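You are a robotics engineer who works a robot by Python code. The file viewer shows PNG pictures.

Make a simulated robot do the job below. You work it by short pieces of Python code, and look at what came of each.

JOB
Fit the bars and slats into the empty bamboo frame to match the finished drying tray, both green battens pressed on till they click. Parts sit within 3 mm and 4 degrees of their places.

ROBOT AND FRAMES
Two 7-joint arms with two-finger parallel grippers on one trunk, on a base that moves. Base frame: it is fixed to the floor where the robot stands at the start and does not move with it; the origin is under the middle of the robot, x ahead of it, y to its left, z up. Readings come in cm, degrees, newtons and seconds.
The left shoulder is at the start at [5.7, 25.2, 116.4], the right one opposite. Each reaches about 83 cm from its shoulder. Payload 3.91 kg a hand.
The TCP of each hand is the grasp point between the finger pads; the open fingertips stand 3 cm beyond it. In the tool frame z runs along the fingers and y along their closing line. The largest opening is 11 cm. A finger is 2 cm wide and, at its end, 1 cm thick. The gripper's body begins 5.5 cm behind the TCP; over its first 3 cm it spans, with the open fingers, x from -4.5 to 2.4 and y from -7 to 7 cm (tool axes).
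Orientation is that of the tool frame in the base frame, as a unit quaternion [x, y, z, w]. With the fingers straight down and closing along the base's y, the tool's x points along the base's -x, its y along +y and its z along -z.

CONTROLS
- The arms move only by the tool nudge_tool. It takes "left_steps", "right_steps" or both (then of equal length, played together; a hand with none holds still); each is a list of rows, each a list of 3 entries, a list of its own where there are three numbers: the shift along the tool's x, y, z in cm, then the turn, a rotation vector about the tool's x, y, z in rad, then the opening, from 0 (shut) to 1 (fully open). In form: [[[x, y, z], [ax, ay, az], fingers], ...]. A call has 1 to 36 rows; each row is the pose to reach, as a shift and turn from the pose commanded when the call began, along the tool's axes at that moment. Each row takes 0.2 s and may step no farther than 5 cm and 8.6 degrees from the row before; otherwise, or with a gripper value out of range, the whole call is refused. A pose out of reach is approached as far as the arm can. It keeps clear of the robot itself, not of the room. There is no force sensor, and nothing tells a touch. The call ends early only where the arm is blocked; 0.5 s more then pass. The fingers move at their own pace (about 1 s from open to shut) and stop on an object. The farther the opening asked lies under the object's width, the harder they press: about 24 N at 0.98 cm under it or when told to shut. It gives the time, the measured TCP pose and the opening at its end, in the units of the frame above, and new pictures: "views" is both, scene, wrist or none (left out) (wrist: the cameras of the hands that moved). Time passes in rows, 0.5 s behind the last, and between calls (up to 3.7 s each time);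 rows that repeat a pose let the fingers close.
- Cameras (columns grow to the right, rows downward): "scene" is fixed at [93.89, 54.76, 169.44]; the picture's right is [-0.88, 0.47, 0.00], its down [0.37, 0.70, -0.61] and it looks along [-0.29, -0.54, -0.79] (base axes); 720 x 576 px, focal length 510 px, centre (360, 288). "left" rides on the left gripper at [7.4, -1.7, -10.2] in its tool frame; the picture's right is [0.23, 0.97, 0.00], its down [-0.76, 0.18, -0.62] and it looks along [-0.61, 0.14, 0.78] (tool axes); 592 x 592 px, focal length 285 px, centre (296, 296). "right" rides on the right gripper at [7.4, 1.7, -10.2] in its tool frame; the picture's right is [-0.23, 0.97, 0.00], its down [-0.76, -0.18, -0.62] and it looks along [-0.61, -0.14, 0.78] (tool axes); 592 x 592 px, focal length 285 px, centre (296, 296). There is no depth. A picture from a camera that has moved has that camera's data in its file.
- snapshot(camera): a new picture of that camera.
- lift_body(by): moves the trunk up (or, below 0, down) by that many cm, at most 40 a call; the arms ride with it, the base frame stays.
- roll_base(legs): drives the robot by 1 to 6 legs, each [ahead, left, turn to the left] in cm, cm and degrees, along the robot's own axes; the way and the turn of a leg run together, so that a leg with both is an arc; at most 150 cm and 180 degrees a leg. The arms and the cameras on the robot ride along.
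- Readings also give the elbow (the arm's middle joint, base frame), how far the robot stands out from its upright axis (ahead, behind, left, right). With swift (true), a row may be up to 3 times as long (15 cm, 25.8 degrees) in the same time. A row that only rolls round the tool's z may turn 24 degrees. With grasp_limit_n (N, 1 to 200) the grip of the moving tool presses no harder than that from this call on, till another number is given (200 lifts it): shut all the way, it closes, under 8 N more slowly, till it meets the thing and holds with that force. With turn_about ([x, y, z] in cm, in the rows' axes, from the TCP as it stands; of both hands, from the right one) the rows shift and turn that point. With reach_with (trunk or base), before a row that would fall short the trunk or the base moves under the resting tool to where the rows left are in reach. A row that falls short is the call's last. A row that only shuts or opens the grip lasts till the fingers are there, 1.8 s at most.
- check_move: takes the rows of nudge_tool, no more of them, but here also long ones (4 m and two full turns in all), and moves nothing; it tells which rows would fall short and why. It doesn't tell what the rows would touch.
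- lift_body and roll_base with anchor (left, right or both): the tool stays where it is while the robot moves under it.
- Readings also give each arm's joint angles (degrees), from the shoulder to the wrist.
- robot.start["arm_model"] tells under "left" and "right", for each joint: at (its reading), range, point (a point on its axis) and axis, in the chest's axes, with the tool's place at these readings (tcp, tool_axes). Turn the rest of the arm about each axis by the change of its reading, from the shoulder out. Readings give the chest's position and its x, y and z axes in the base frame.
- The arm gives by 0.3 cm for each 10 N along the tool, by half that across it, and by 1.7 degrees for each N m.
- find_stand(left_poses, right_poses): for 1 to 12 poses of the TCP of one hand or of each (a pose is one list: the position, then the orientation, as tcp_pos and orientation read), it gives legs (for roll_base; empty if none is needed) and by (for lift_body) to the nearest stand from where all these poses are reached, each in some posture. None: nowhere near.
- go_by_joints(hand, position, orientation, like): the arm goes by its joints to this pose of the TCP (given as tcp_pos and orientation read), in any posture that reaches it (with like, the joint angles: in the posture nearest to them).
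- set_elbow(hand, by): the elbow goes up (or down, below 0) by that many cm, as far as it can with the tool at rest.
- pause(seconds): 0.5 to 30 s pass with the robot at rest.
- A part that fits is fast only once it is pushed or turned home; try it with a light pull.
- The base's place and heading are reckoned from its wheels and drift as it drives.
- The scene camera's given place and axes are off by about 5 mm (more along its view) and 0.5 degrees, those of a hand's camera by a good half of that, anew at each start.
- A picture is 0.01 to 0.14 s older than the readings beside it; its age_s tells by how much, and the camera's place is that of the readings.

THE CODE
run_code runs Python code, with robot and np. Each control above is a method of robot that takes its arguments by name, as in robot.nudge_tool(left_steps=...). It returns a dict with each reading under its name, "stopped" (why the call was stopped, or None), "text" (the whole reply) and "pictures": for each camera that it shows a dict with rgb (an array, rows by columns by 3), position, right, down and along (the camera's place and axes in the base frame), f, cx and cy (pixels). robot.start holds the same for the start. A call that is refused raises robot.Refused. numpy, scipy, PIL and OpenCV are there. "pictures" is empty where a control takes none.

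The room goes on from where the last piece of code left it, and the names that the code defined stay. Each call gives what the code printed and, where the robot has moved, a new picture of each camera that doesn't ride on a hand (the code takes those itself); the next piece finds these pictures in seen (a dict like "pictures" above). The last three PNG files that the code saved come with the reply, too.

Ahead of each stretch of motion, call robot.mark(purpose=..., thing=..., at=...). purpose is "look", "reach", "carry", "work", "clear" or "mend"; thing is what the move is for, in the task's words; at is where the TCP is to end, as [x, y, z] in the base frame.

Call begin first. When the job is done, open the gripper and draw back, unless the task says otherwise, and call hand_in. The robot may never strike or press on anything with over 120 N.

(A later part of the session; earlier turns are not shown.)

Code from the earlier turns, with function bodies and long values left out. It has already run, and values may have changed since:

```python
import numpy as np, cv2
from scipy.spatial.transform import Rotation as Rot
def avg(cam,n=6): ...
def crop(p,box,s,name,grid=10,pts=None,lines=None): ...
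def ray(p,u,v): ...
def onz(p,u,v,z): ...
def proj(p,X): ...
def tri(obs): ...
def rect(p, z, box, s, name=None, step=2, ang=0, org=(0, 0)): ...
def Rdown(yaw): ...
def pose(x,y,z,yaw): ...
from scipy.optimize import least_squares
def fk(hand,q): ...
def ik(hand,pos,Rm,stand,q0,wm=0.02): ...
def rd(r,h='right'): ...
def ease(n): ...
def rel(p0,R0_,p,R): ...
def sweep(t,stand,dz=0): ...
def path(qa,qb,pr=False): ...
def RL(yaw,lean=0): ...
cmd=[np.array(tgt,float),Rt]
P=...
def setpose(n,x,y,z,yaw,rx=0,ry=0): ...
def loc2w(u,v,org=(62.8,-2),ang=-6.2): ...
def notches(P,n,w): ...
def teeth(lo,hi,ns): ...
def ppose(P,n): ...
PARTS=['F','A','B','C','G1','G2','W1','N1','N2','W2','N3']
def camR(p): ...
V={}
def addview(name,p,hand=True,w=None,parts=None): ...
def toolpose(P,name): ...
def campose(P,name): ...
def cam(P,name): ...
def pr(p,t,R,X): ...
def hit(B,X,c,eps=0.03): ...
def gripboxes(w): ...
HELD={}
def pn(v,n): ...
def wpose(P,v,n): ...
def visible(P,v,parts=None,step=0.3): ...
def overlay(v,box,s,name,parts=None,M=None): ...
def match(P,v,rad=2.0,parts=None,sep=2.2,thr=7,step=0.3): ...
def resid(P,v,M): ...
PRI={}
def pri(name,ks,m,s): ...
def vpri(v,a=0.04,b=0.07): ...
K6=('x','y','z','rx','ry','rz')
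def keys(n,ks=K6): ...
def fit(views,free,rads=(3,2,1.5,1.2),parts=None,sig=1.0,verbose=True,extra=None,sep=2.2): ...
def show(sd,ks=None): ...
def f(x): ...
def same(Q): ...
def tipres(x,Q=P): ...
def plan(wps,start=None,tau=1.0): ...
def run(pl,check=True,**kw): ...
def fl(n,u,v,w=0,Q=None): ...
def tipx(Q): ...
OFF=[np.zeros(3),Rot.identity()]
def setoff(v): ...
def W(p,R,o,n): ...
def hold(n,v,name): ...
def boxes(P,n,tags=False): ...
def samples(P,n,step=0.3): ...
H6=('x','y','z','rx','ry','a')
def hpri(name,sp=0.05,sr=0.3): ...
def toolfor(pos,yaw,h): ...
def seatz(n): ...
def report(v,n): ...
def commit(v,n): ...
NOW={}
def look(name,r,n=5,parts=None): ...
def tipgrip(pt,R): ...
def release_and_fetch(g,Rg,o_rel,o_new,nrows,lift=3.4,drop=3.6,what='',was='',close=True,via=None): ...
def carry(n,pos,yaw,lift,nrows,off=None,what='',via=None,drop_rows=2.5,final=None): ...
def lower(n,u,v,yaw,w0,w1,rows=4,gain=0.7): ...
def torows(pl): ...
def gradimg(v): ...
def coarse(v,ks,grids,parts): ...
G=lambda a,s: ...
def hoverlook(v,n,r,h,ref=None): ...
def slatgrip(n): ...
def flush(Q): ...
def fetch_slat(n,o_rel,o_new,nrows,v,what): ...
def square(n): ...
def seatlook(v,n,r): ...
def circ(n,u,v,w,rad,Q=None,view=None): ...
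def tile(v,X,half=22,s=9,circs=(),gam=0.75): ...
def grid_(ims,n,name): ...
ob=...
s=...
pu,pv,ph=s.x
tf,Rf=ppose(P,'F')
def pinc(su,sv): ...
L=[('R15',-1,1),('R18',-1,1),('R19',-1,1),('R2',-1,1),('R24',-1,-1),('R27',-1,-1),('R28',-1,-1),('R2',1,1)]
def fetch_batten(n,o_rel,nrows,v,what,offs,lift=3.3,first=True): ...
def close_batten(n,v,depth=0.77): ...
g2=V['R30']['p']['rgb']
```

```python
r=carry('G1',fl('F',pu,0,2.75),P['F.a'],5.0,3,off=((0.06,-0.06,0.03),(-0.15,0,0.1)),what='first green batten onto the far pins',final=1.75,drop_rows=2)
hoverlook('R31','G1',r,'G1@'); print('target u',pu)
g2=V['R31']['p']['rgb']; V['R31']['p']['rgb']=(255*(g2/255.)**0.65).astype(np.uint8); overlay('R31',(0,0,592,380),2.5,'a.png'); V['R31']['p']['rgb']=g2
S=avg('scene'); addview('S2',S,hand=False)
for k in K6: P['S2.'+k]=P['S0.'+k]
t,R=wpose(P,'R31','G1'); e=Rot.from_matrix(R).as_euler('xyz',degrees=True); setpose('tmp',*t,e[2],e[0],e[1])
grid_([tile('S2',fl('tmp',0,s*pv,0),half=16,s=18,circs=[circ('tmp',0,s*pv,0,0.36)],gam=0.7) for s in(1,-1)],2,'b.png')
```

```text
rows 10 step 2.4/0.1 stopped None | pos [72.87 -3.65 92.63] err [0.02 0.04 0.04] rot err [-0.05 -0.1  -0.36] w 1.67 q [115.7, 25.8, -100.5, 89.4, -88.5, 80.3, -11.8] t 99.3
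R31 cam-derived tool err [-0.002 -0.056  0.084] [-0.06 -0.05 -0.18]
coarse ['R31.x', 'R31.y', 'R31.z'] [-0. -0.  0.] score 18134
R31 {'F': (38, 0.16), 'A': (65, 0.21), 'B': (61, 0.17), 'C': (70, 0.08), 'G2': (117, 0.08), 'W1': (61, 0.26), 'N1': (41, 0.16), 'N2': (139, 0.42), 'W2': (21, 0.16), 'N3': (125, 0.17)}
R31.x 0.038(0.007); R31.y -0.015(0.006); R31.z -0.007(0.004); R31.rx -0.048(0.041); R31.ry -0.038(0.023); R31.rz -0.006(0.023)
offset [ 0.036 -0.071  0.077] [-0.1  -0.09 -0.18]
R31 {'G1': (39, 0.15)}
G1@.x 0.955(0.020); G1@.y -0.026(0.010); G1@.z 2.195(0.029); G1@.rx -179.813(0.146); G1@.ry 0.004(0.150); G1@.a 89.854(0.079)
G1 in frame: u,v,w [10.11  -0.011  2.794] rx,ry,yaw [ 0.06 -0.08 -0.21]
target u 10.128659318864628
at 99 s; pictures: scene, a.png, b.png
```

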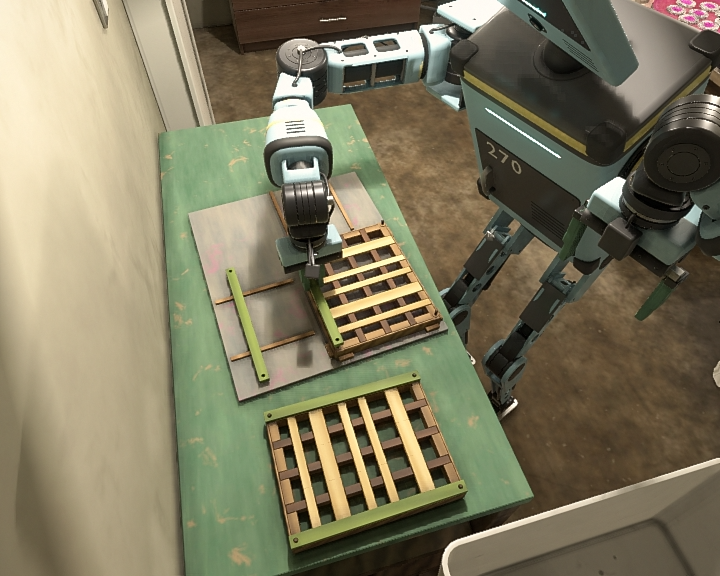

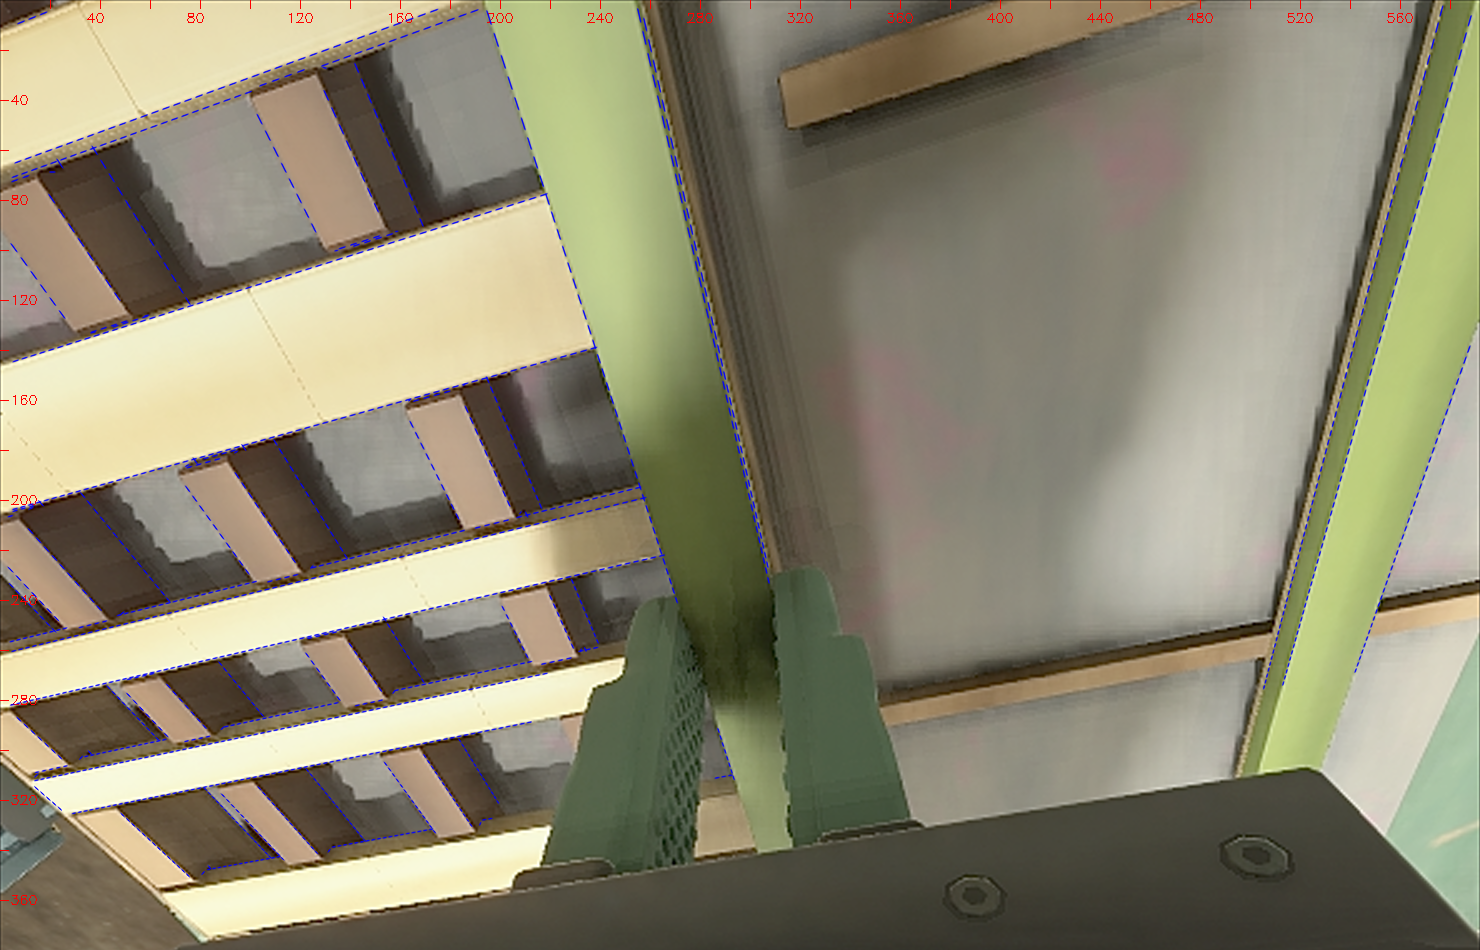

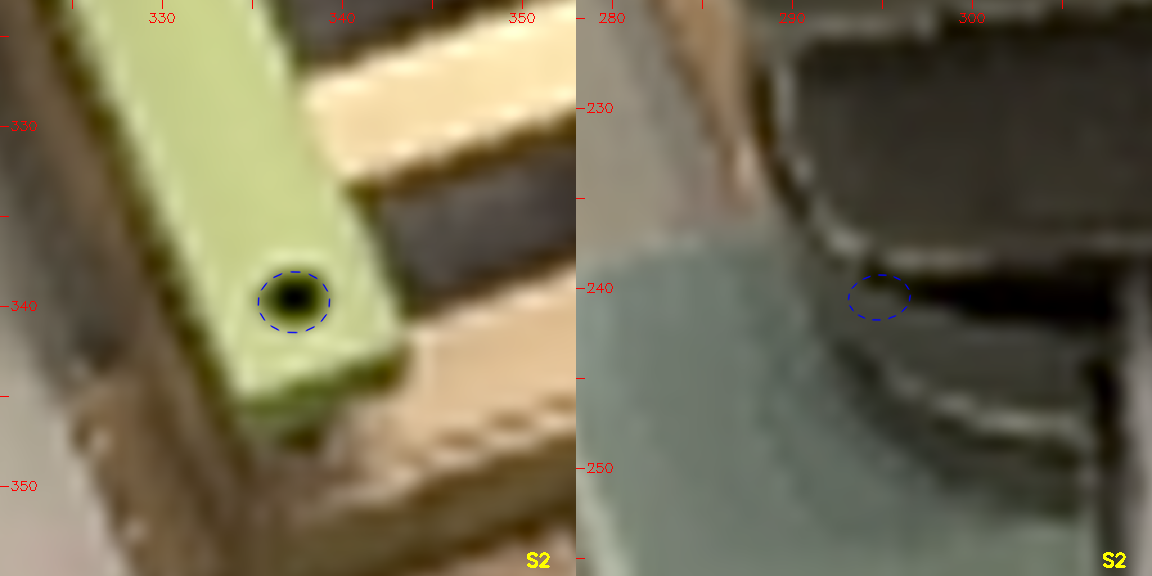

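```python
r=lower('G1',pu+0.02,0,P['F.a'],2.5,1.0,rows=4)
l,e=seatlook('R32','G1',r)
def scenecheck(name,pose,fn,ends=(1,-1)):
    S=avg('scene'); addview(name,S,hand=False)
    for k in K6: P[name+'.'+k]=P['S0.'+k]
    ims=[tile(name,fl(pose,0,s*pv,0),half=16,s=18,circs=[circ(pose,0,s*pv,0,0.36)],gam=0.7) for s in ends]
    grid_(ims,len(ims),fn)
t,R=wpose(P,'R32','G1'); e=Rot.from_matrix(R).as_euler('xyz',degrees=True); setpose('tmp',*t,e[2],e[0],e[1])
scenecheck('S3','tmp','b.png',(1,))
g2=V['R32']['p']['rgb']; V['R32']['p']['rgb']=(255*(g2/255.)**0.65).astype(np.uint8); overlay('R32',(0,0,592,380),2.3,'a.png'); V['R32']['p']['rgb']=g2
```

```text
rows 7 step 0.3/0.1 stopped None | pos [72.85 -3.73 91.02] err [-0.05 -0.05  0.23] rot err [-0.1  -0.24  0.06] w 1.67 q [114.1, 25.4, -101.2, 88.6, -89.8, 78.9, -12.4] t 101.0
R32 cam-derived tool err [ 0.027 -0.142  0.195] [-0.1  -0.2   0.22]
coarse ['R32.x', 'R32.y', 'R32.z'] [-0.05 -0.    0.1 ] score 13708
R32 {'F': (18, 0.09), 'A': (59, 0.17), 'B': (43, 0.14), 'C': (52, 0.1), 'G2': (73, 0.07), 'W1': (51, 0.25), 'N1': (24, 0.28), 'N2': (120, 0.36), 'N3': (124, 0.14)}
offset [ 0.001 -0.062  0.199] [-0.1  -0.17  0.17]
G1 in frame: u,v,w [10.11   0.006  1.122] rx,ry,yaw [ 0.03 -0.1   0.29]
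at 101 s; pictures: scene, b.png, a.png
```

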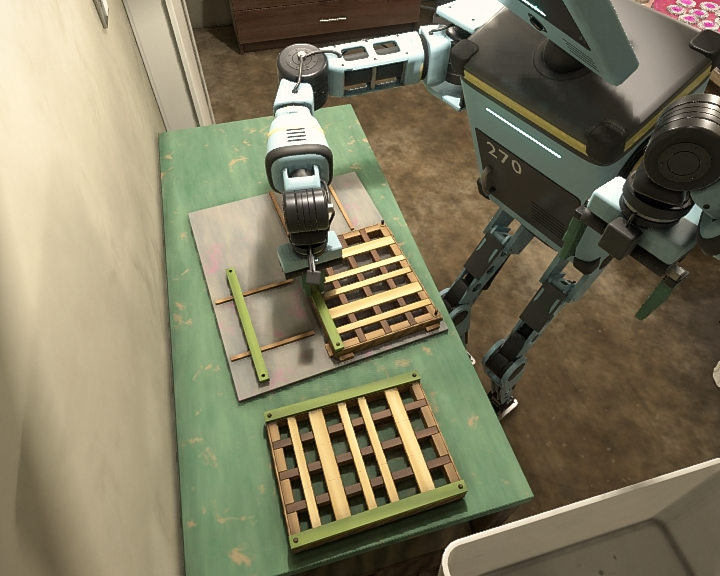

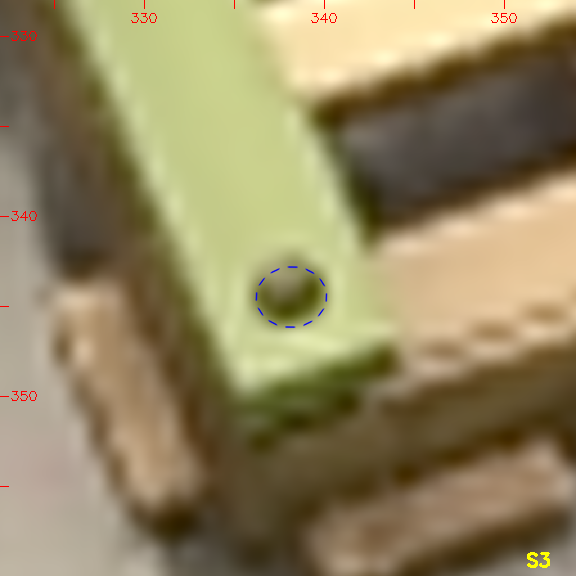

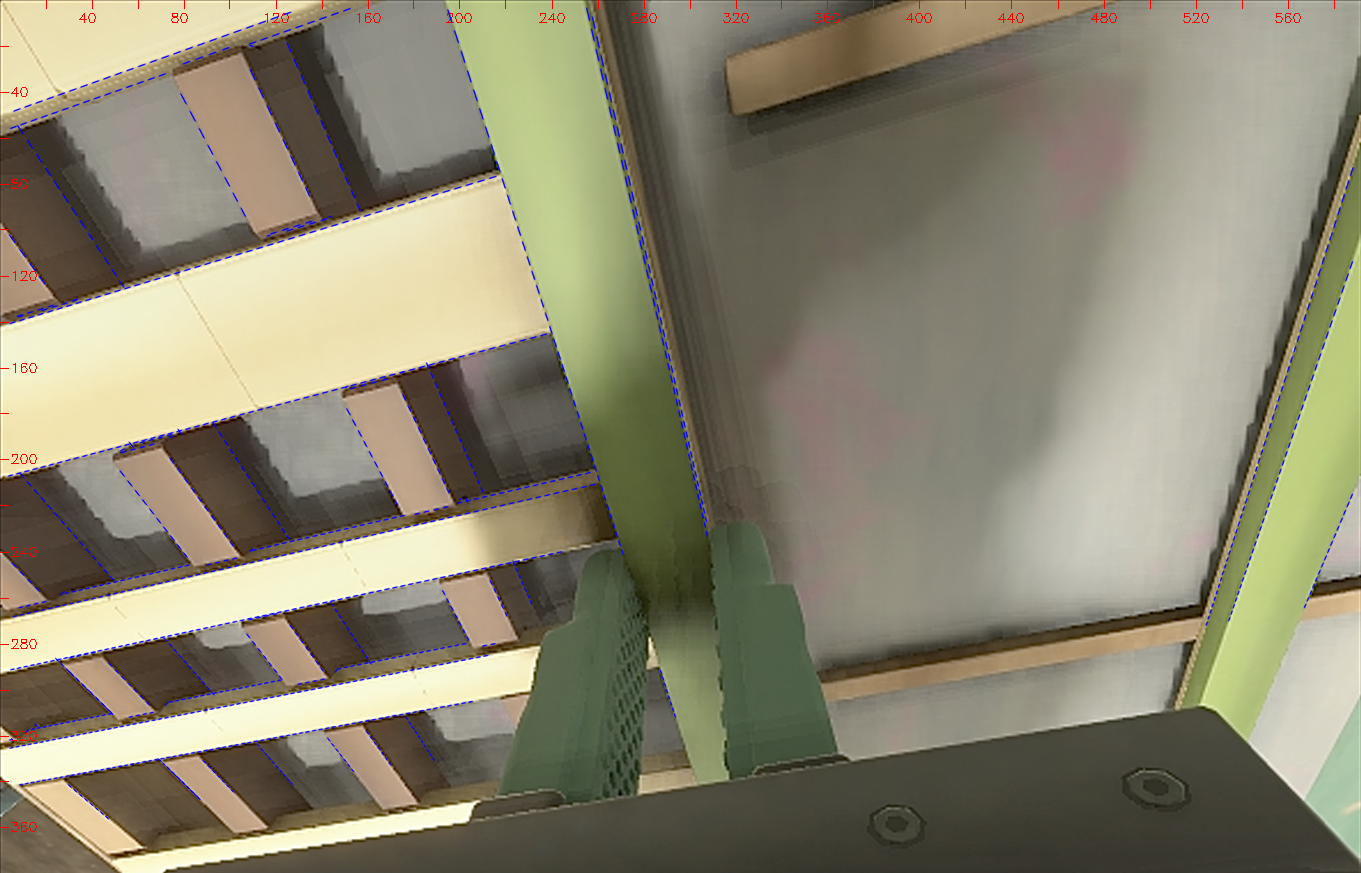

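```python
seat_cmd=[cmd[0].copy(),cmd[1]]
robot.mark(purpose='work',thing='press the first green batten home',at=list(map(float,cmd[0]+OFF[0]-[0,0,0.12])))
r=run(plan([(cmd[0]-[0,0,0.68],cmd[1],0,3)],tau=0.5))
OFF[0][2]+=0.55
l,e=seatlook('R33','G1',r)
sd=fit(['R33'],keys('G1@',H6),rads=(2,1.2),parts=['G1'],sig=0.7); show(sd)
t,R=wpose(P,'R33','G1'); e=Rot.from_matrix(R).as_euler('xyz',degrees=True); setpose('tmp',*t,e[2],e[0],e[1])
scenecheck('S4','tmp','b.png',(1,))
ims=[crop((255*(V[v]['p']['rgb']/255.)**0.6).astype(np.uint8),(170,0,370,330),3.5,None) for v in('R32','R33')]; grid_(ims,2,'a.png')
```

```text
rows 4 step 0.2/0.0 stopped None | pos [72.85 -3.73 91.01] err [-0.05 -0.05  0.9 ] rot err [-0.03 -0.33  0.06] w 1.67 q [113.9, 25.4, -101.1, 88.5, -89.9, 78.9, -12.5] t 102.0
R33 cam-derived tool err [-0.065  0.     0.867] [-0.05 -0.23  0.16]
coarse ['R33.x', 'R33.y', 'R33.z'] [-0.  -0.   0.1] score 13582
R33 {'F': (18, 0.09), 'A': (61, 0.18), 'B': (46, 0.15), 'C': (54, 0.1), 'G2': (73, 0.06), 'W1': (50, 0.24), 'N1': (26, 0.27), 'N2': (119, 0.38), 'N3': (124, 0.17)}
offset [-0.001 -0.064  0.876] [-0.06 -0.28  0.16]
G1 in frame: u,v,w [10.113  0.005  1.12 ] rx,ry,yaw [ 0.08 -0.21  0.28]
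R33 {'G1': (40, 0.15)}
G1@.x 0.955(0.020); G1@.y -0.029(0.010); G1@.z 2.198(0.028); G1@.rx -179.825(0.146); G1@.ry 0.002(0.149); G1@.a 89.896(0.082)
at 102 s; pictures: scene, b.png, a.png
```

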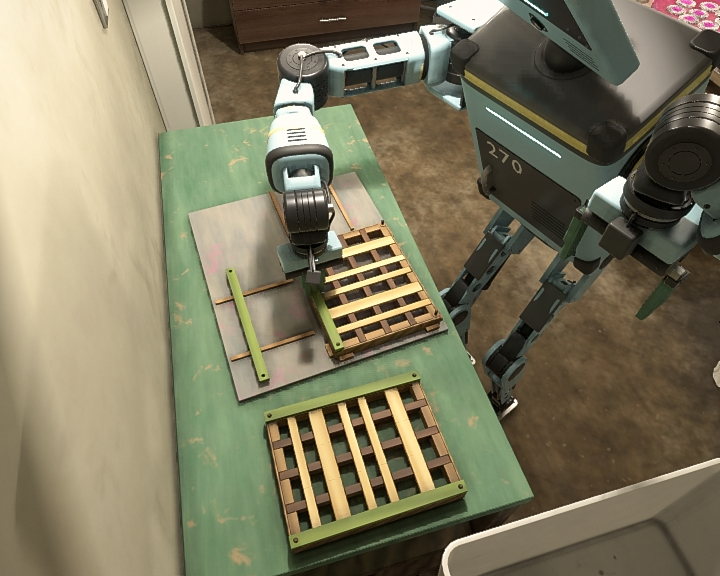

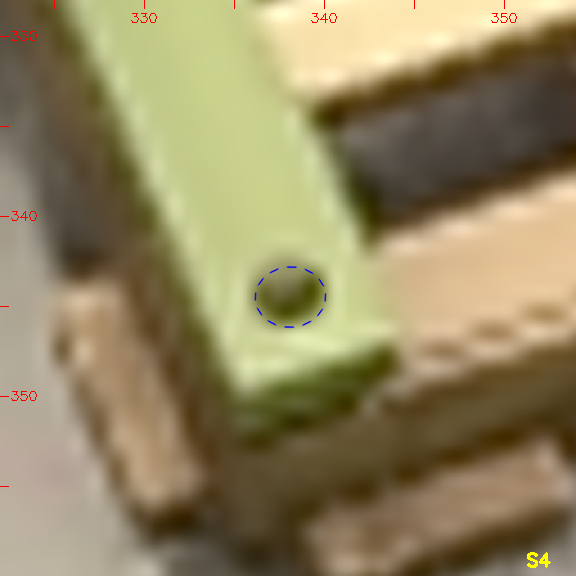

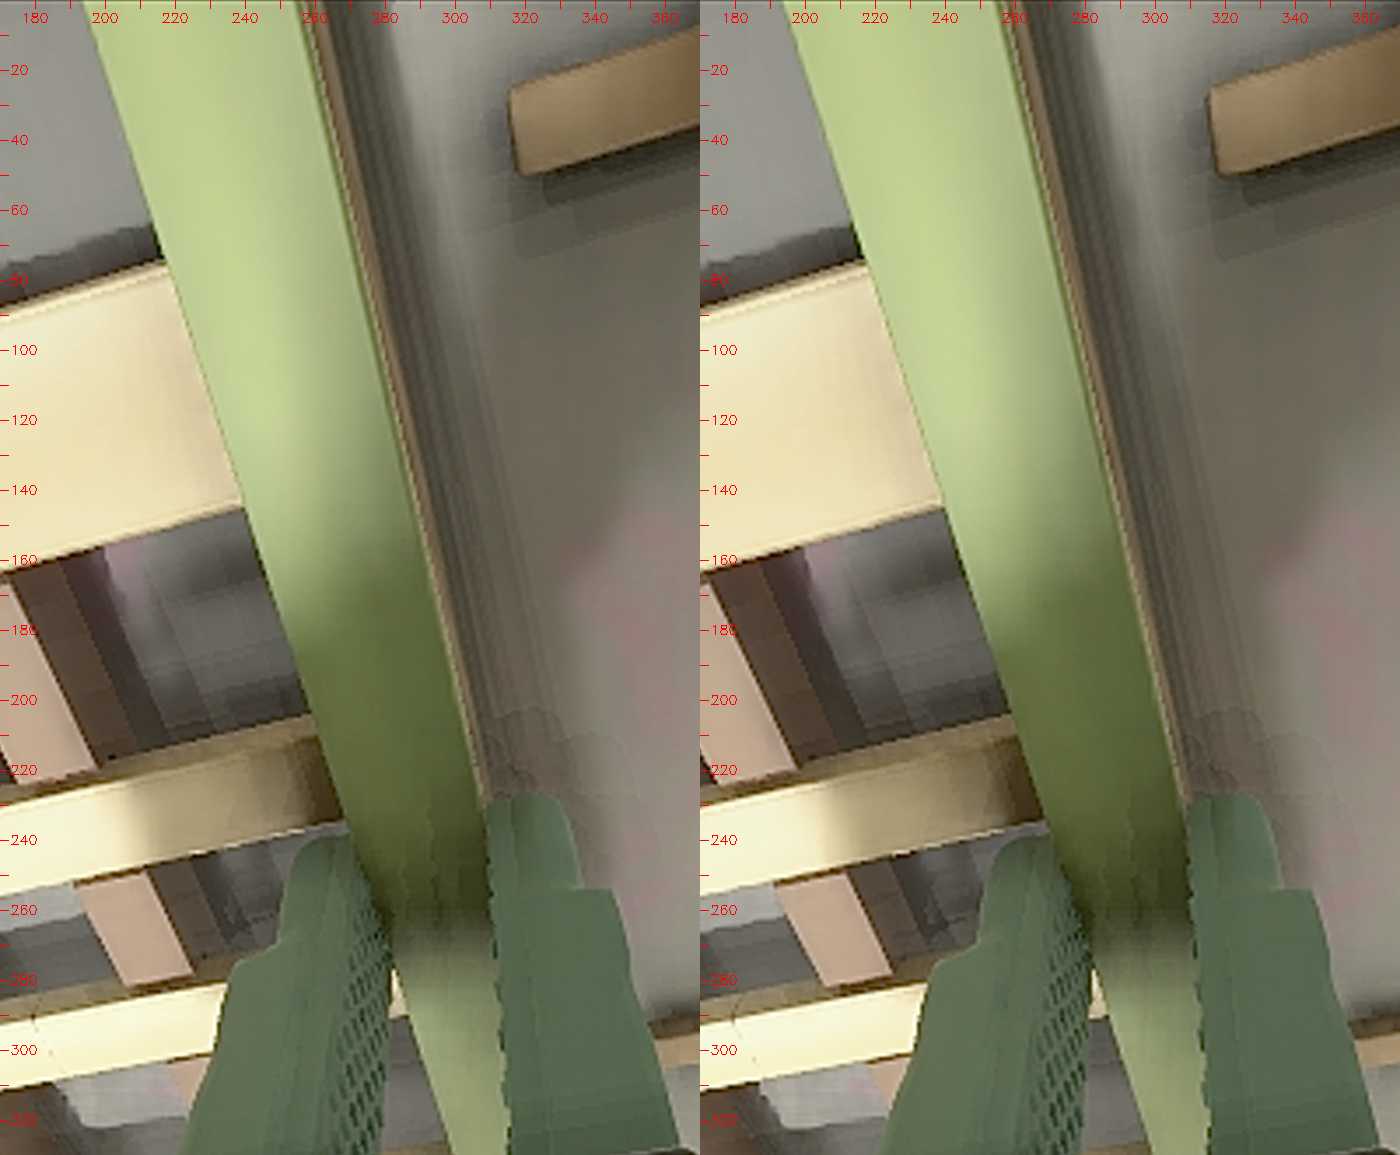

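```python
ims=[crop((255*(V[v]['p']['rgb']/255.)**0.7).astype(np.uint8),b,12,None,grid=5) for v,b in (('R18',(500,190,592,260)),)]
grid_(ims,1,'a.png')
c=cam(P,'R18')
def zon(c,xy,u,v):
    d=ray(c,u,v); p=c['position']; t=((xy-p[:2])@d[:2])/(d[:2]@d[:2]); X=p+t*d; return X[2],np.linalg.norm(X[:2]-xy)
for zb in (84.4,84.5,84.6):
    X=onz(c,511.7,203.3,zb); print(zb,[np.round(zon(c,X[:2],*q),2) for q in((544.5,211),(546,211.8),(558.7,215.5))])
print('mat top',P['F.z']-P['H'])
```

```text
84.4 [array([86.99,  0.04]), array([87.11,  0.02]), array([87.94,  0.  ])]
84.5 [array([87.08,  0.04]), array([87.2 ,  0.02]), array([88.02,  0.  ])]
84.6 [array([87.17,  0.04]), array([87.28,  0.02]), array([88.1,  0. ])]
mat top 85.10954458332249
at 102 s; pictures: a.png
```

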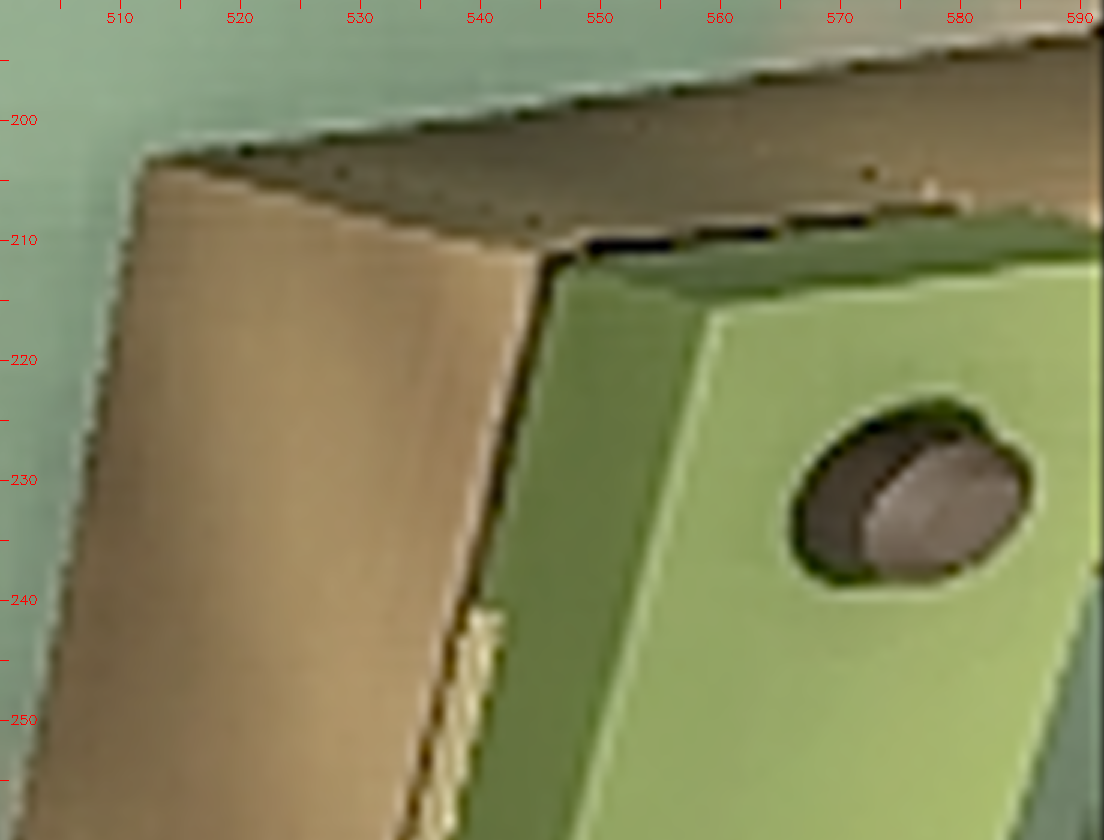

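```python
hp=np.array([(565.8,232.9),(567.9,228.3),(572.5,224.6),(578.3,223.1),(582.1,224.8),(566.7,237.1),(570.4,239.0)])
rp=np.array([(571.8,233.75),(574.2,229.2),(580,226.4),(583.3,235.8),(576.25,238.6)])
def cfit(pts,z,rad=None):
    X=np.array([onz(c,*q,z)[:2] for q in pts]); 
    s=least_squares(lambda x:np.linalg.norm(X-x[:2],axis=1)-(rad or x[2]),np.r_[X.mean(0),0.3]); return s.x,np.abs(s.fun).max()
h,_=cfit(hp,88.02); print('hole',h,_)
for dz in (0,0.1,0.15,0.2,0.3,0.4):
    p_,e_=cfit(rp,88.02+dz,0.28); print(dz,(p_[:2]-h[:2]).round(3),round(e_,3),'top',(onz(c,580.3,231.5,88.02+dz+0.2)[:2]-h[:2]).round(3))
# same corner heights on our own frame, from the side views of the stock batten
for v,b in(('R31',(480,60,592,260)),):
    overlay(v,b,6,'a.png')
S=V['S4']['p']; 
ims=[crop((255*(S['rgb']/255.)**0.7).astype(np.uint8),(x-14,y-14,x+14,y+14),16,None,grid=5) for x,y in((338,345),(296,541),(461,486),(415,375))]; grid_(ims,4,'b.png')
```

```text
hole [64.48707745 21.33672098  0.37932385] 0.005233790728314314
0 [0.132 0.181] 0.045 top [-0.004  0.097]
0.1 [0.08  0.104] 0.042 top [-0.056  0.019]
0.15 [0.053 0.066] 0.04 top [-0.082 -0.02 ]
0.2 [0.027 0.027] 0.039 top [-0.108 -0.059]
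0.3 [-0.025 -0.05 ] 0.036 top [-0.16  -0.138]
0.4 [-0.078 -0.126] 0.033 top [-0.212 -0.216]
at 102 s; pictures: a.png, b.png
```

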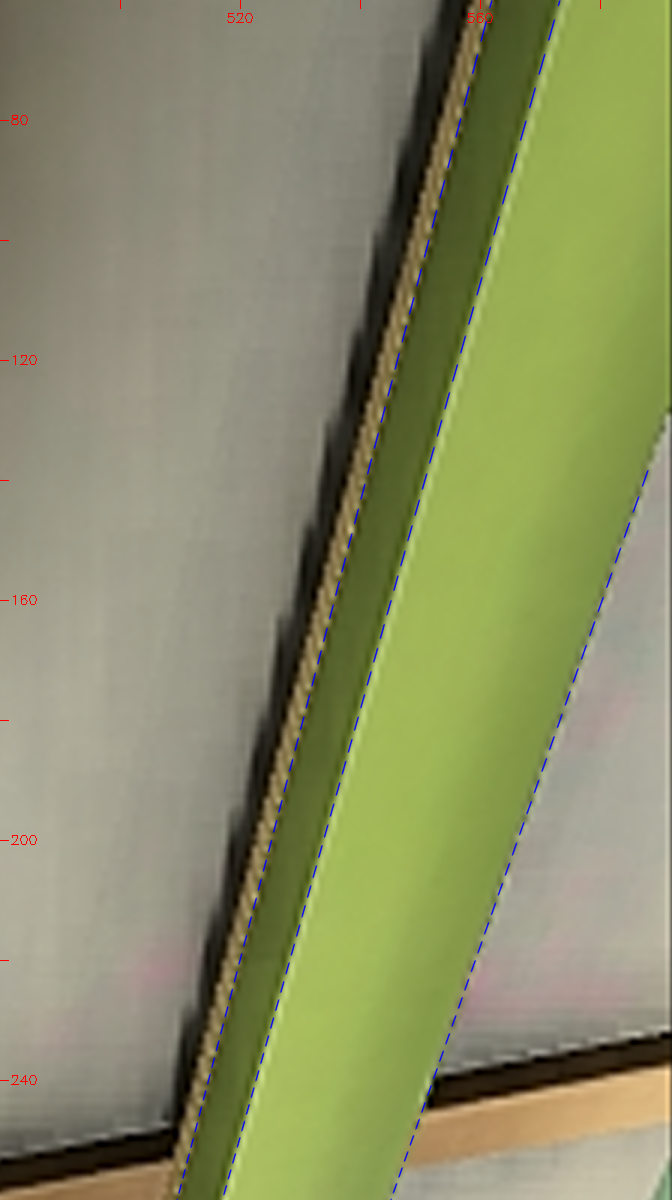

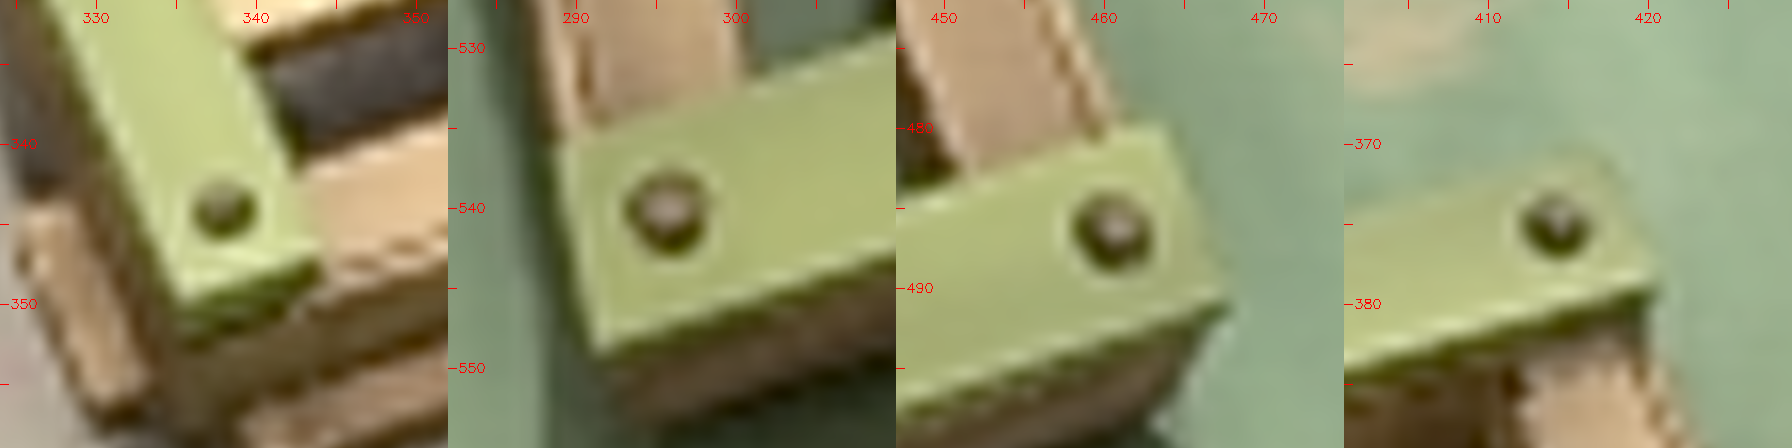

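```python
robot.mark(purpose='work',thing='light pull on the first green batten',at=list(map(float,seat_cmd[0]+[0,0,0.5])))
r=run(plan([(seat_cmd[0]+[0,0,0.45],cmd[1],0,3)],tau=0.5))
OFF[0][2]=-0.1
look('R34',r); HELD[('R34','G1')]='G1@'
def relz(v,parts):
    t,_=toolpose(P,v); d=cmd[0]+OFF[0]-t
    for k in K6: P[v+'.'+k]=0.
    t,_=toolpose(P,v); d=cmd[0]+OFF[0]-t
    for k,x in zip('xyz',d): P[v+'.'+k]=float(x)
    coarse(v,keys(v,'xyz'),(G(.15,.05),G(.15,.05),G(.4,.05)),parts); vpri(v,0.2,0.3)
    fit([v],keys(v),rads=(2,1.5,1.2),parts=parts,sig=0.7); report(v,'G1' if 'G2' not in HELD_NOW else 'G2')
HELD_NOW=['G1']
relz('R34',['F','A','B','C','W1','N1','N2','N3','W2']); setoff('R34')
ims=[crop((255*(V[v]['p']['rgb']/255.)**0.7).astype(np.uint8),(0,0,592,340),1.5,None) for v in('R32','R34')]; 
d=np.abs(V['R32']['img']-V['R34']['img']).sum(2); ims.append(crop(np.clip(d*1.5,0,255).astype(np.uint8)[...,None].repeat(3,2),(0,0,592,340),1.5,None)); grid_(ims,2,'a.png')
S=avg('scene'); d=np.abs(S['rgb'].astype(float)-V['S3']['img']).sum(2)
grid_([crop(S,(270,200,460,380),4,None),crop(np.clip(d*1.5,0,255).astype(np.uint8)[...,None].repeat(3,2),(270,200,460,380),4,None)],2,'b.png')
```

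```text
rows 4 step 0.4/0.0 stopped None | pos [72.84 -3.72 91.07] err [-0.06 -0.04 -0.17] rot err [-0.03 -0.49  0.06] w 1.67 q [114.1, 25.6, -101.1, 89.1, -90.0, 79.0, -12.1] t 103.1
R34 cam-derived tool err [-0.071  0.008 -0.208] [-0.11 -0.29  0.19]
coarse ['R34.x', 'R34.y', 'R34.z'] [ 0.   0.  -0.1] score 12887
R34 {'F': (18, 0.07), 'A': (58, 0.19), 'B': (41, 0.15), 'C': (54, 0.13), 'W1': (51, 0.28), 'N1': (24, 0.24), 'N2': (119, 0.37), 'N3': (124, 0.13)}
G1 in frame: u,v,w [10.108  0.01   1.133] rx,ry,yaw [-0.06 -0.21  0.27]
offset [-0.001 -0.055 -0.237] [-0.19 -0.27  0.19]
at 103 s; pictures: scene, a.png, b.png
```

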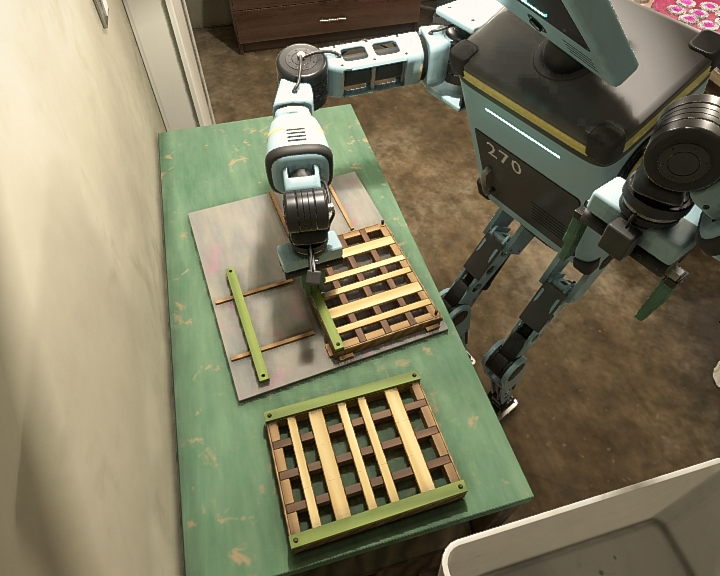

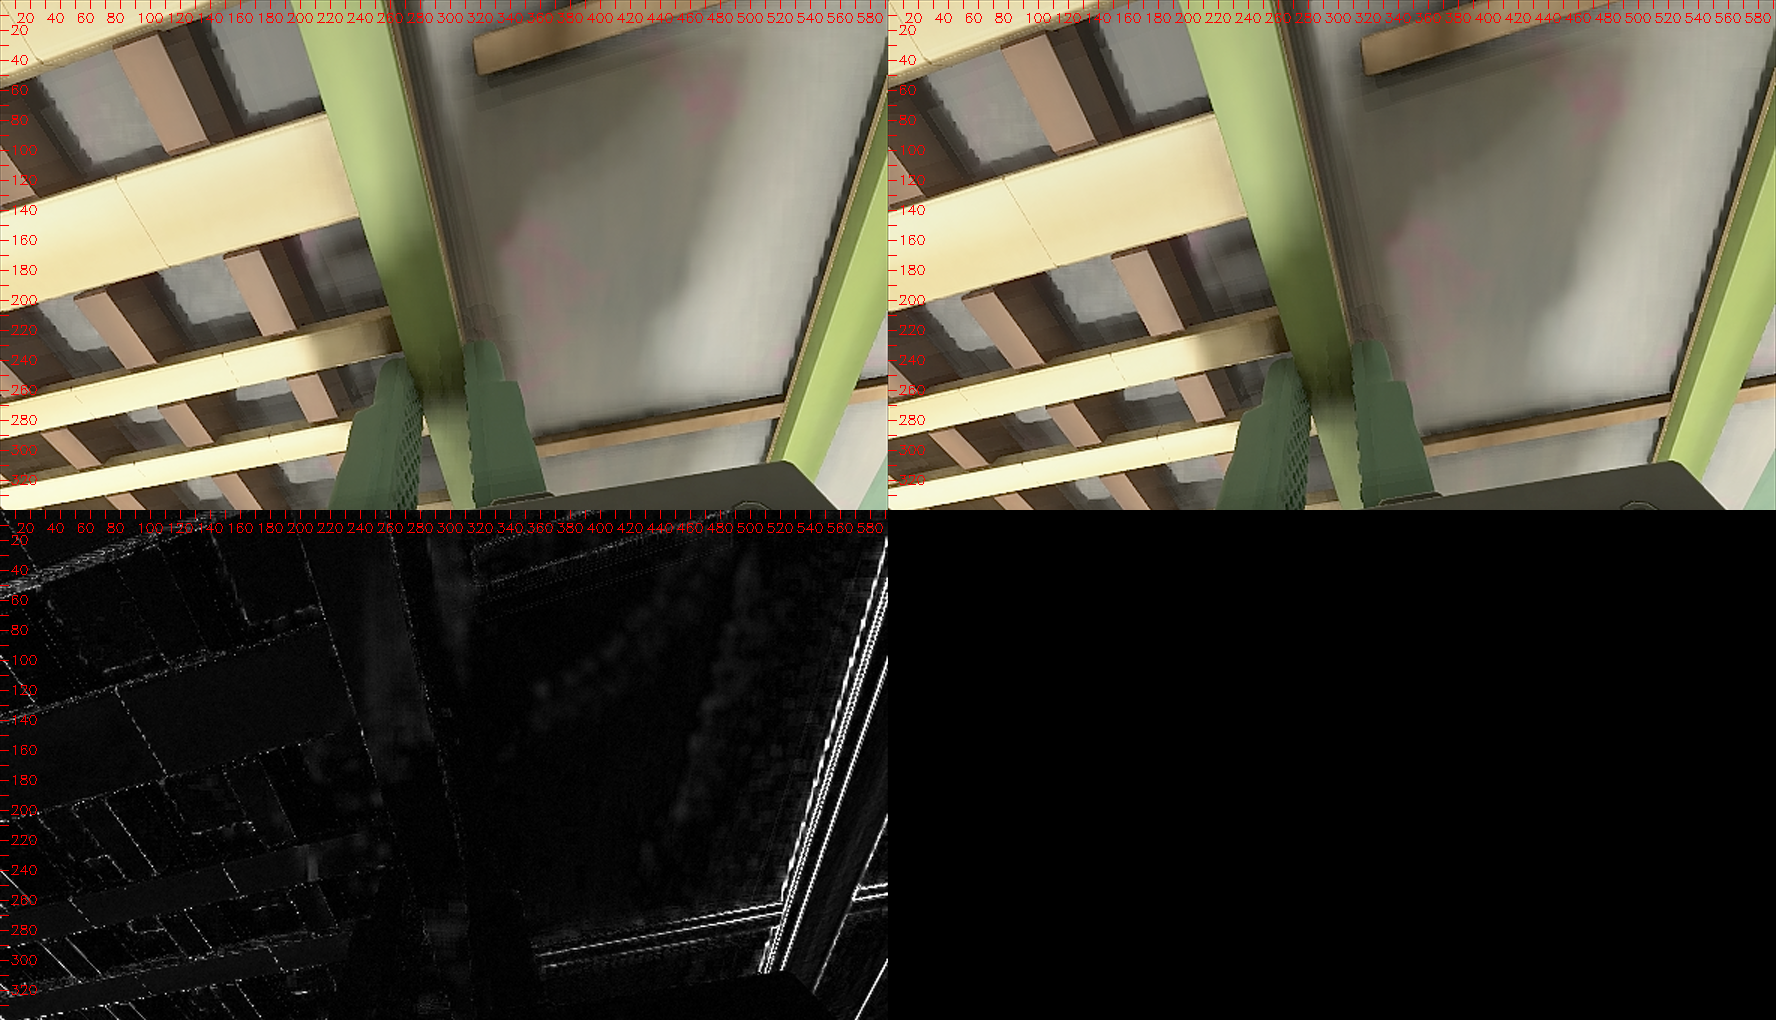

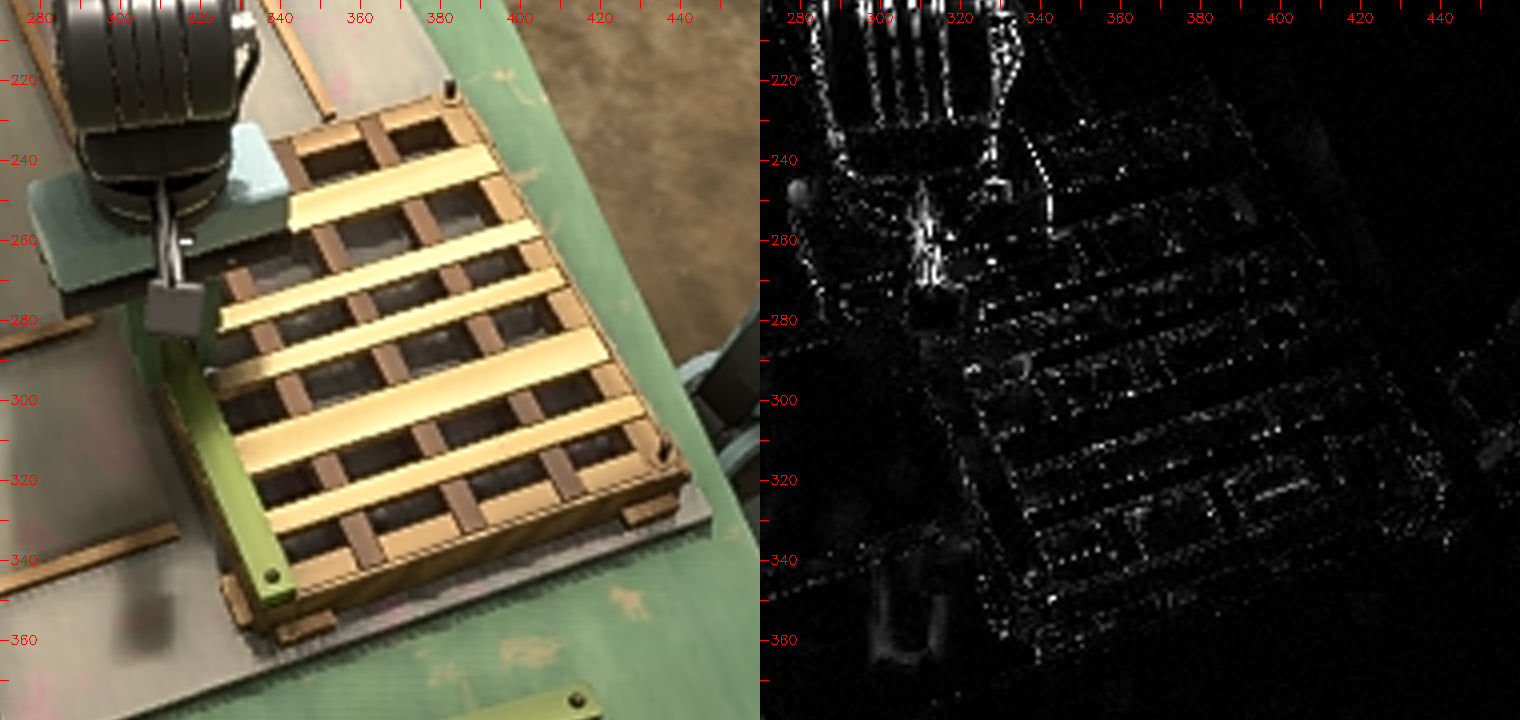

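```python
setpose('G1s',*fl('F',pu,0,1.12),P['F.a']); NOW['G1']='G1s'
def fetch_batten2(n,v,what,offs,rest):
    Rg=RL(P[n+'.a']-90); g=fl(n,0,-1.0,-0.77+3.0); Rn=cmd[1]
    OFF[0]=np.array(offs[0]); OFF[1]=Rot.from_rotvec(np.radians(offs[1]))
    pl0=[(rest,Rn,0.0),(rest,Rn,3.0),(rest,Rn,3.0)]
    pl=plan([(rest+[0,0,2.6],Rn,3.0,2),W(g+[0,0,4.0],Rg,3.0,4.5),W(g,Rg,3.0,3)],start=(rest,Rn,3.0),tau=0.8)
    robot.mark(purpose='reach',thing=what,at=list(map(float,g)))
    r=run(pl0+pl)
    look(v,r); t,_=toolpose(P,v); d=cmd[0]+OFF[0]-t
    for k,x in zip('xyz',d): P[v+'.'+k]=float(x)
    coarse(v,keys(v,'xyz'),(G(.3,.05),G(.3,.05),G(.2,.1)),PARTS); vpri(v,0.12,0.08)
    sd=fit([v],keys(v),rads=(2,1.5,1.2),sig=0.7); show(sd); setoff(v)
    hold(n,v,n+'@'); del HELD[(v,n)]
    return r
r=fetch_batten2('G2','R35','second green batten',((0.15,-0.08,0.06),(-0.2,0,0.15)),seat_cmd[0]+[0,0,0.12])
overlay('R35',(0,0,592,400),2.4,'a.png')
S=avg('scene'); d=np.abs(S['rgb'].astype(float)-V['S3']['img']).sum(2)
grid_([crop(S,(270,200,460,380),4,None),crop(np.clip(d*1.5,0,255).astype(np.uint8)[...,None].repeat(3,2),(270,200,460,380),4,None)],2,'b.png')
```

```text
rows 15 step 2.9/0.1 stopped None | pos [87.16 -5.12 88.73] err [ 0.11  0.09 -0.1 ] rot err [-0.11  0.24  0.26] w 2.99 q [108.1, 6.7, -97.6, 33.7, -86.2, 80.6, -48.6] t 106.7
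R35 cam-derived tool err [ 0.17  -0.103 -0.048] [-0.15  0.2   0.32]
coarse ['R35.x', 'R35.y', 'R35.z'] [-0.   0.1 -0.2] score 3654
R35 {'F': (1, 0.37), 'G1': (29, 0.26), 'G2': (49, 0.18), 'N3': (2, 0.43)}
R35.x 0.027(0.012); R35.y 0.071(0.071); R35.z -0.048(0.022); R35.rx 0.007(0.078); R35.ry -0.007(0.078); R35.rz 0.002(0.057)
offset [ 0.197 -0.032 -0.095] [-0.14  0.2   0.33]
G2@ [0.946, -0.031, 2.075, 179.965, 0.203, 90.176]
at 107 s; pictures: scene, a.png, b.png
```

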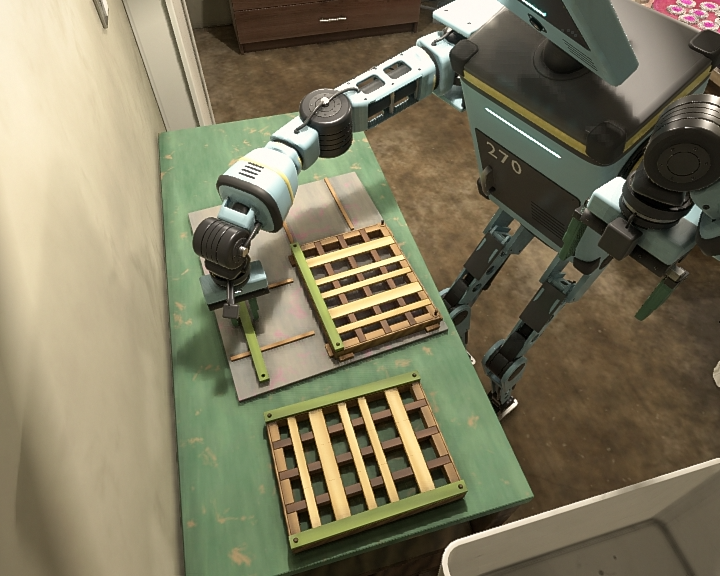

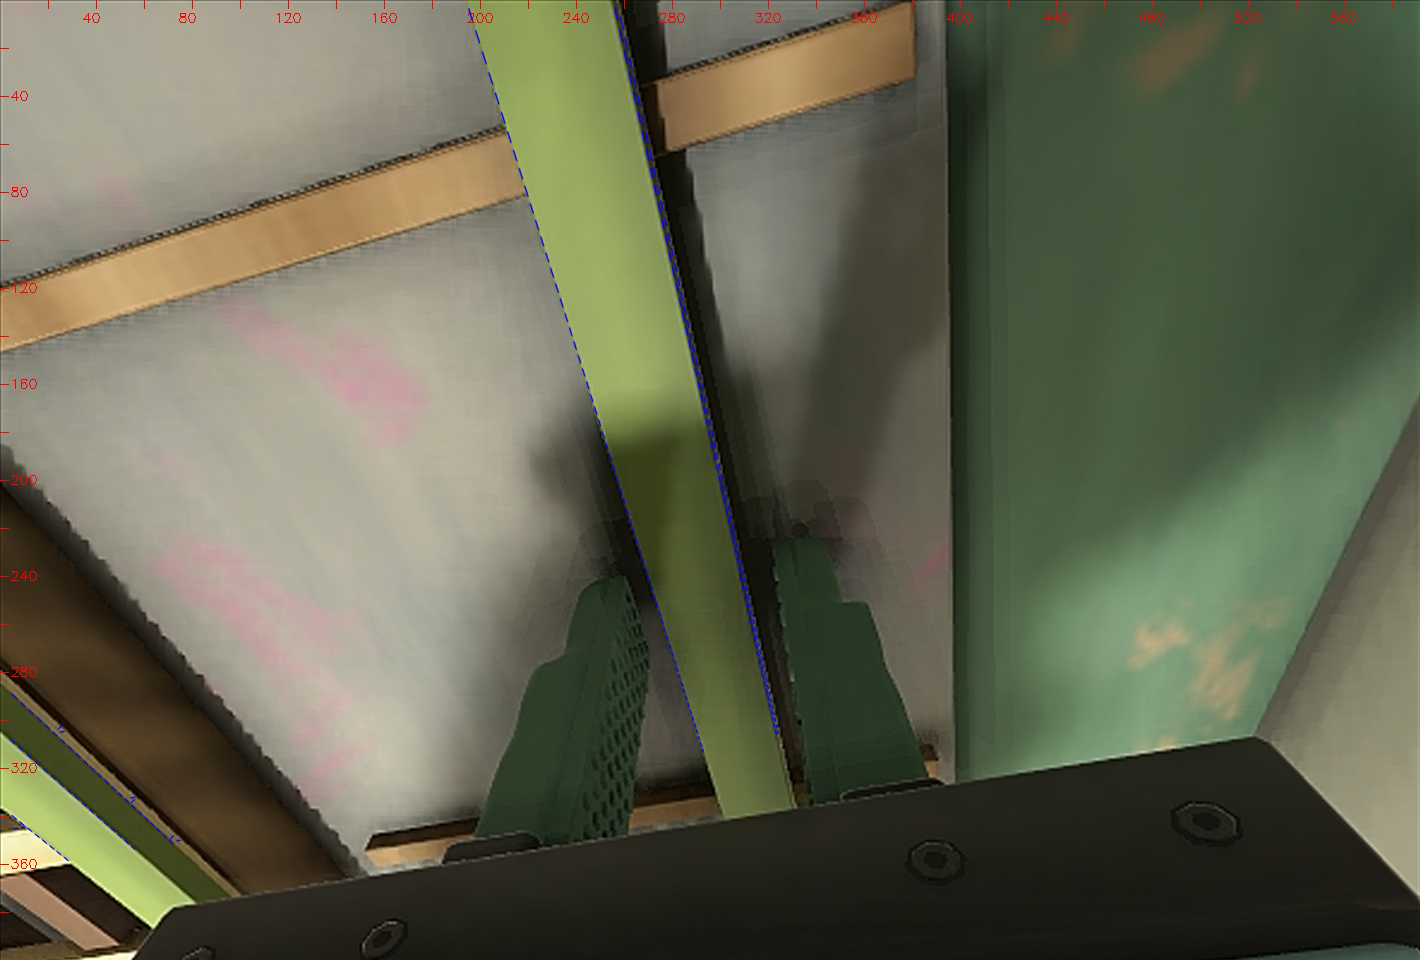

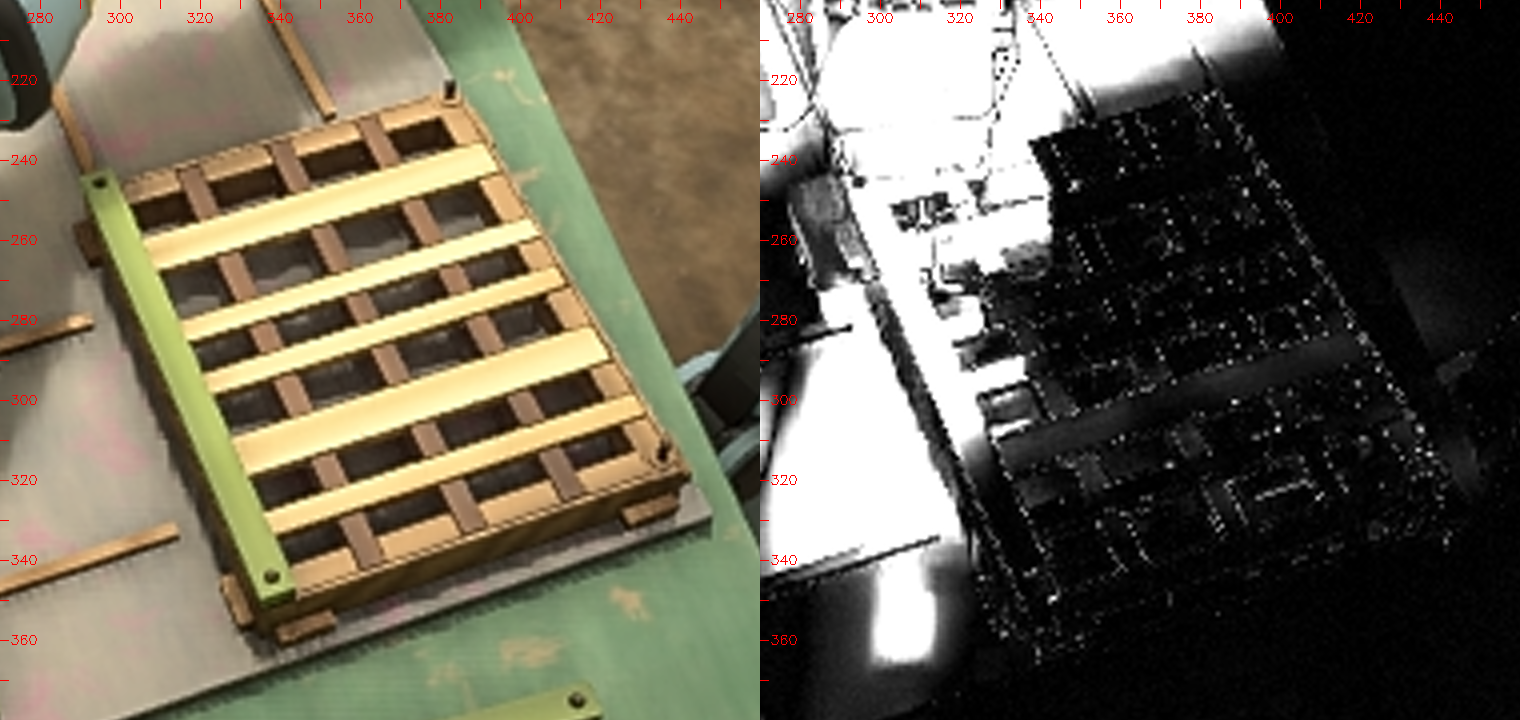

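```python
_boxes=boxes
def boxes(P,n,tags=False):
    if n!='K': return _boxes(P,n,tags)
    B=np.array([[P['ku0'],P['ku1'],P[k]-P['kw']/2,P[k]+P['kw']/2,-2.56,P['kz']] for k in('k0','k1')]).reshape(-1,3,2)
    return (B,np.array([-1,-1])) if tags else B
setpose('K',*ppose(P,'F')[0],P['F.a']); P.update(ku0=12.4,ku1=29.7,kw=0.8,kz=-1.88,k0=6.6,k1=-6.6)
for v,q in(('R29',(122,80)),('R29',(133,104)),('R31',(312,30)),('R31',(316,52)),('R35',(381,1)),('R35',(381,33)),('R35',(153,355)),('R35',(157,360)),('R29',(507,292)),('R29',(507,300))):
    print(v,(Rf.T@(onz(cam(P,v),*q,P['F.z']-1.88)-tf)).round(2))
```

```text
R29 [12.94  7.32 -1.88]
R29 [12.91  6.56 -1.88]
R31 [12.85  7.32 -1.88]
R31 [12.88  6.56 -1.88]
R35 [29.24  7.27 -1.88]
R35 [29.21  6.5  -1.88]
R35 [12.99 -6.77 -1.88]
R35 [12.99 -7.32 -1.88]
R29 [29.14 -6.64 -1.88]
R29 [29.28 -7.29 -1.88]
at 107 s; pictures: none, as the robot has not moved
```

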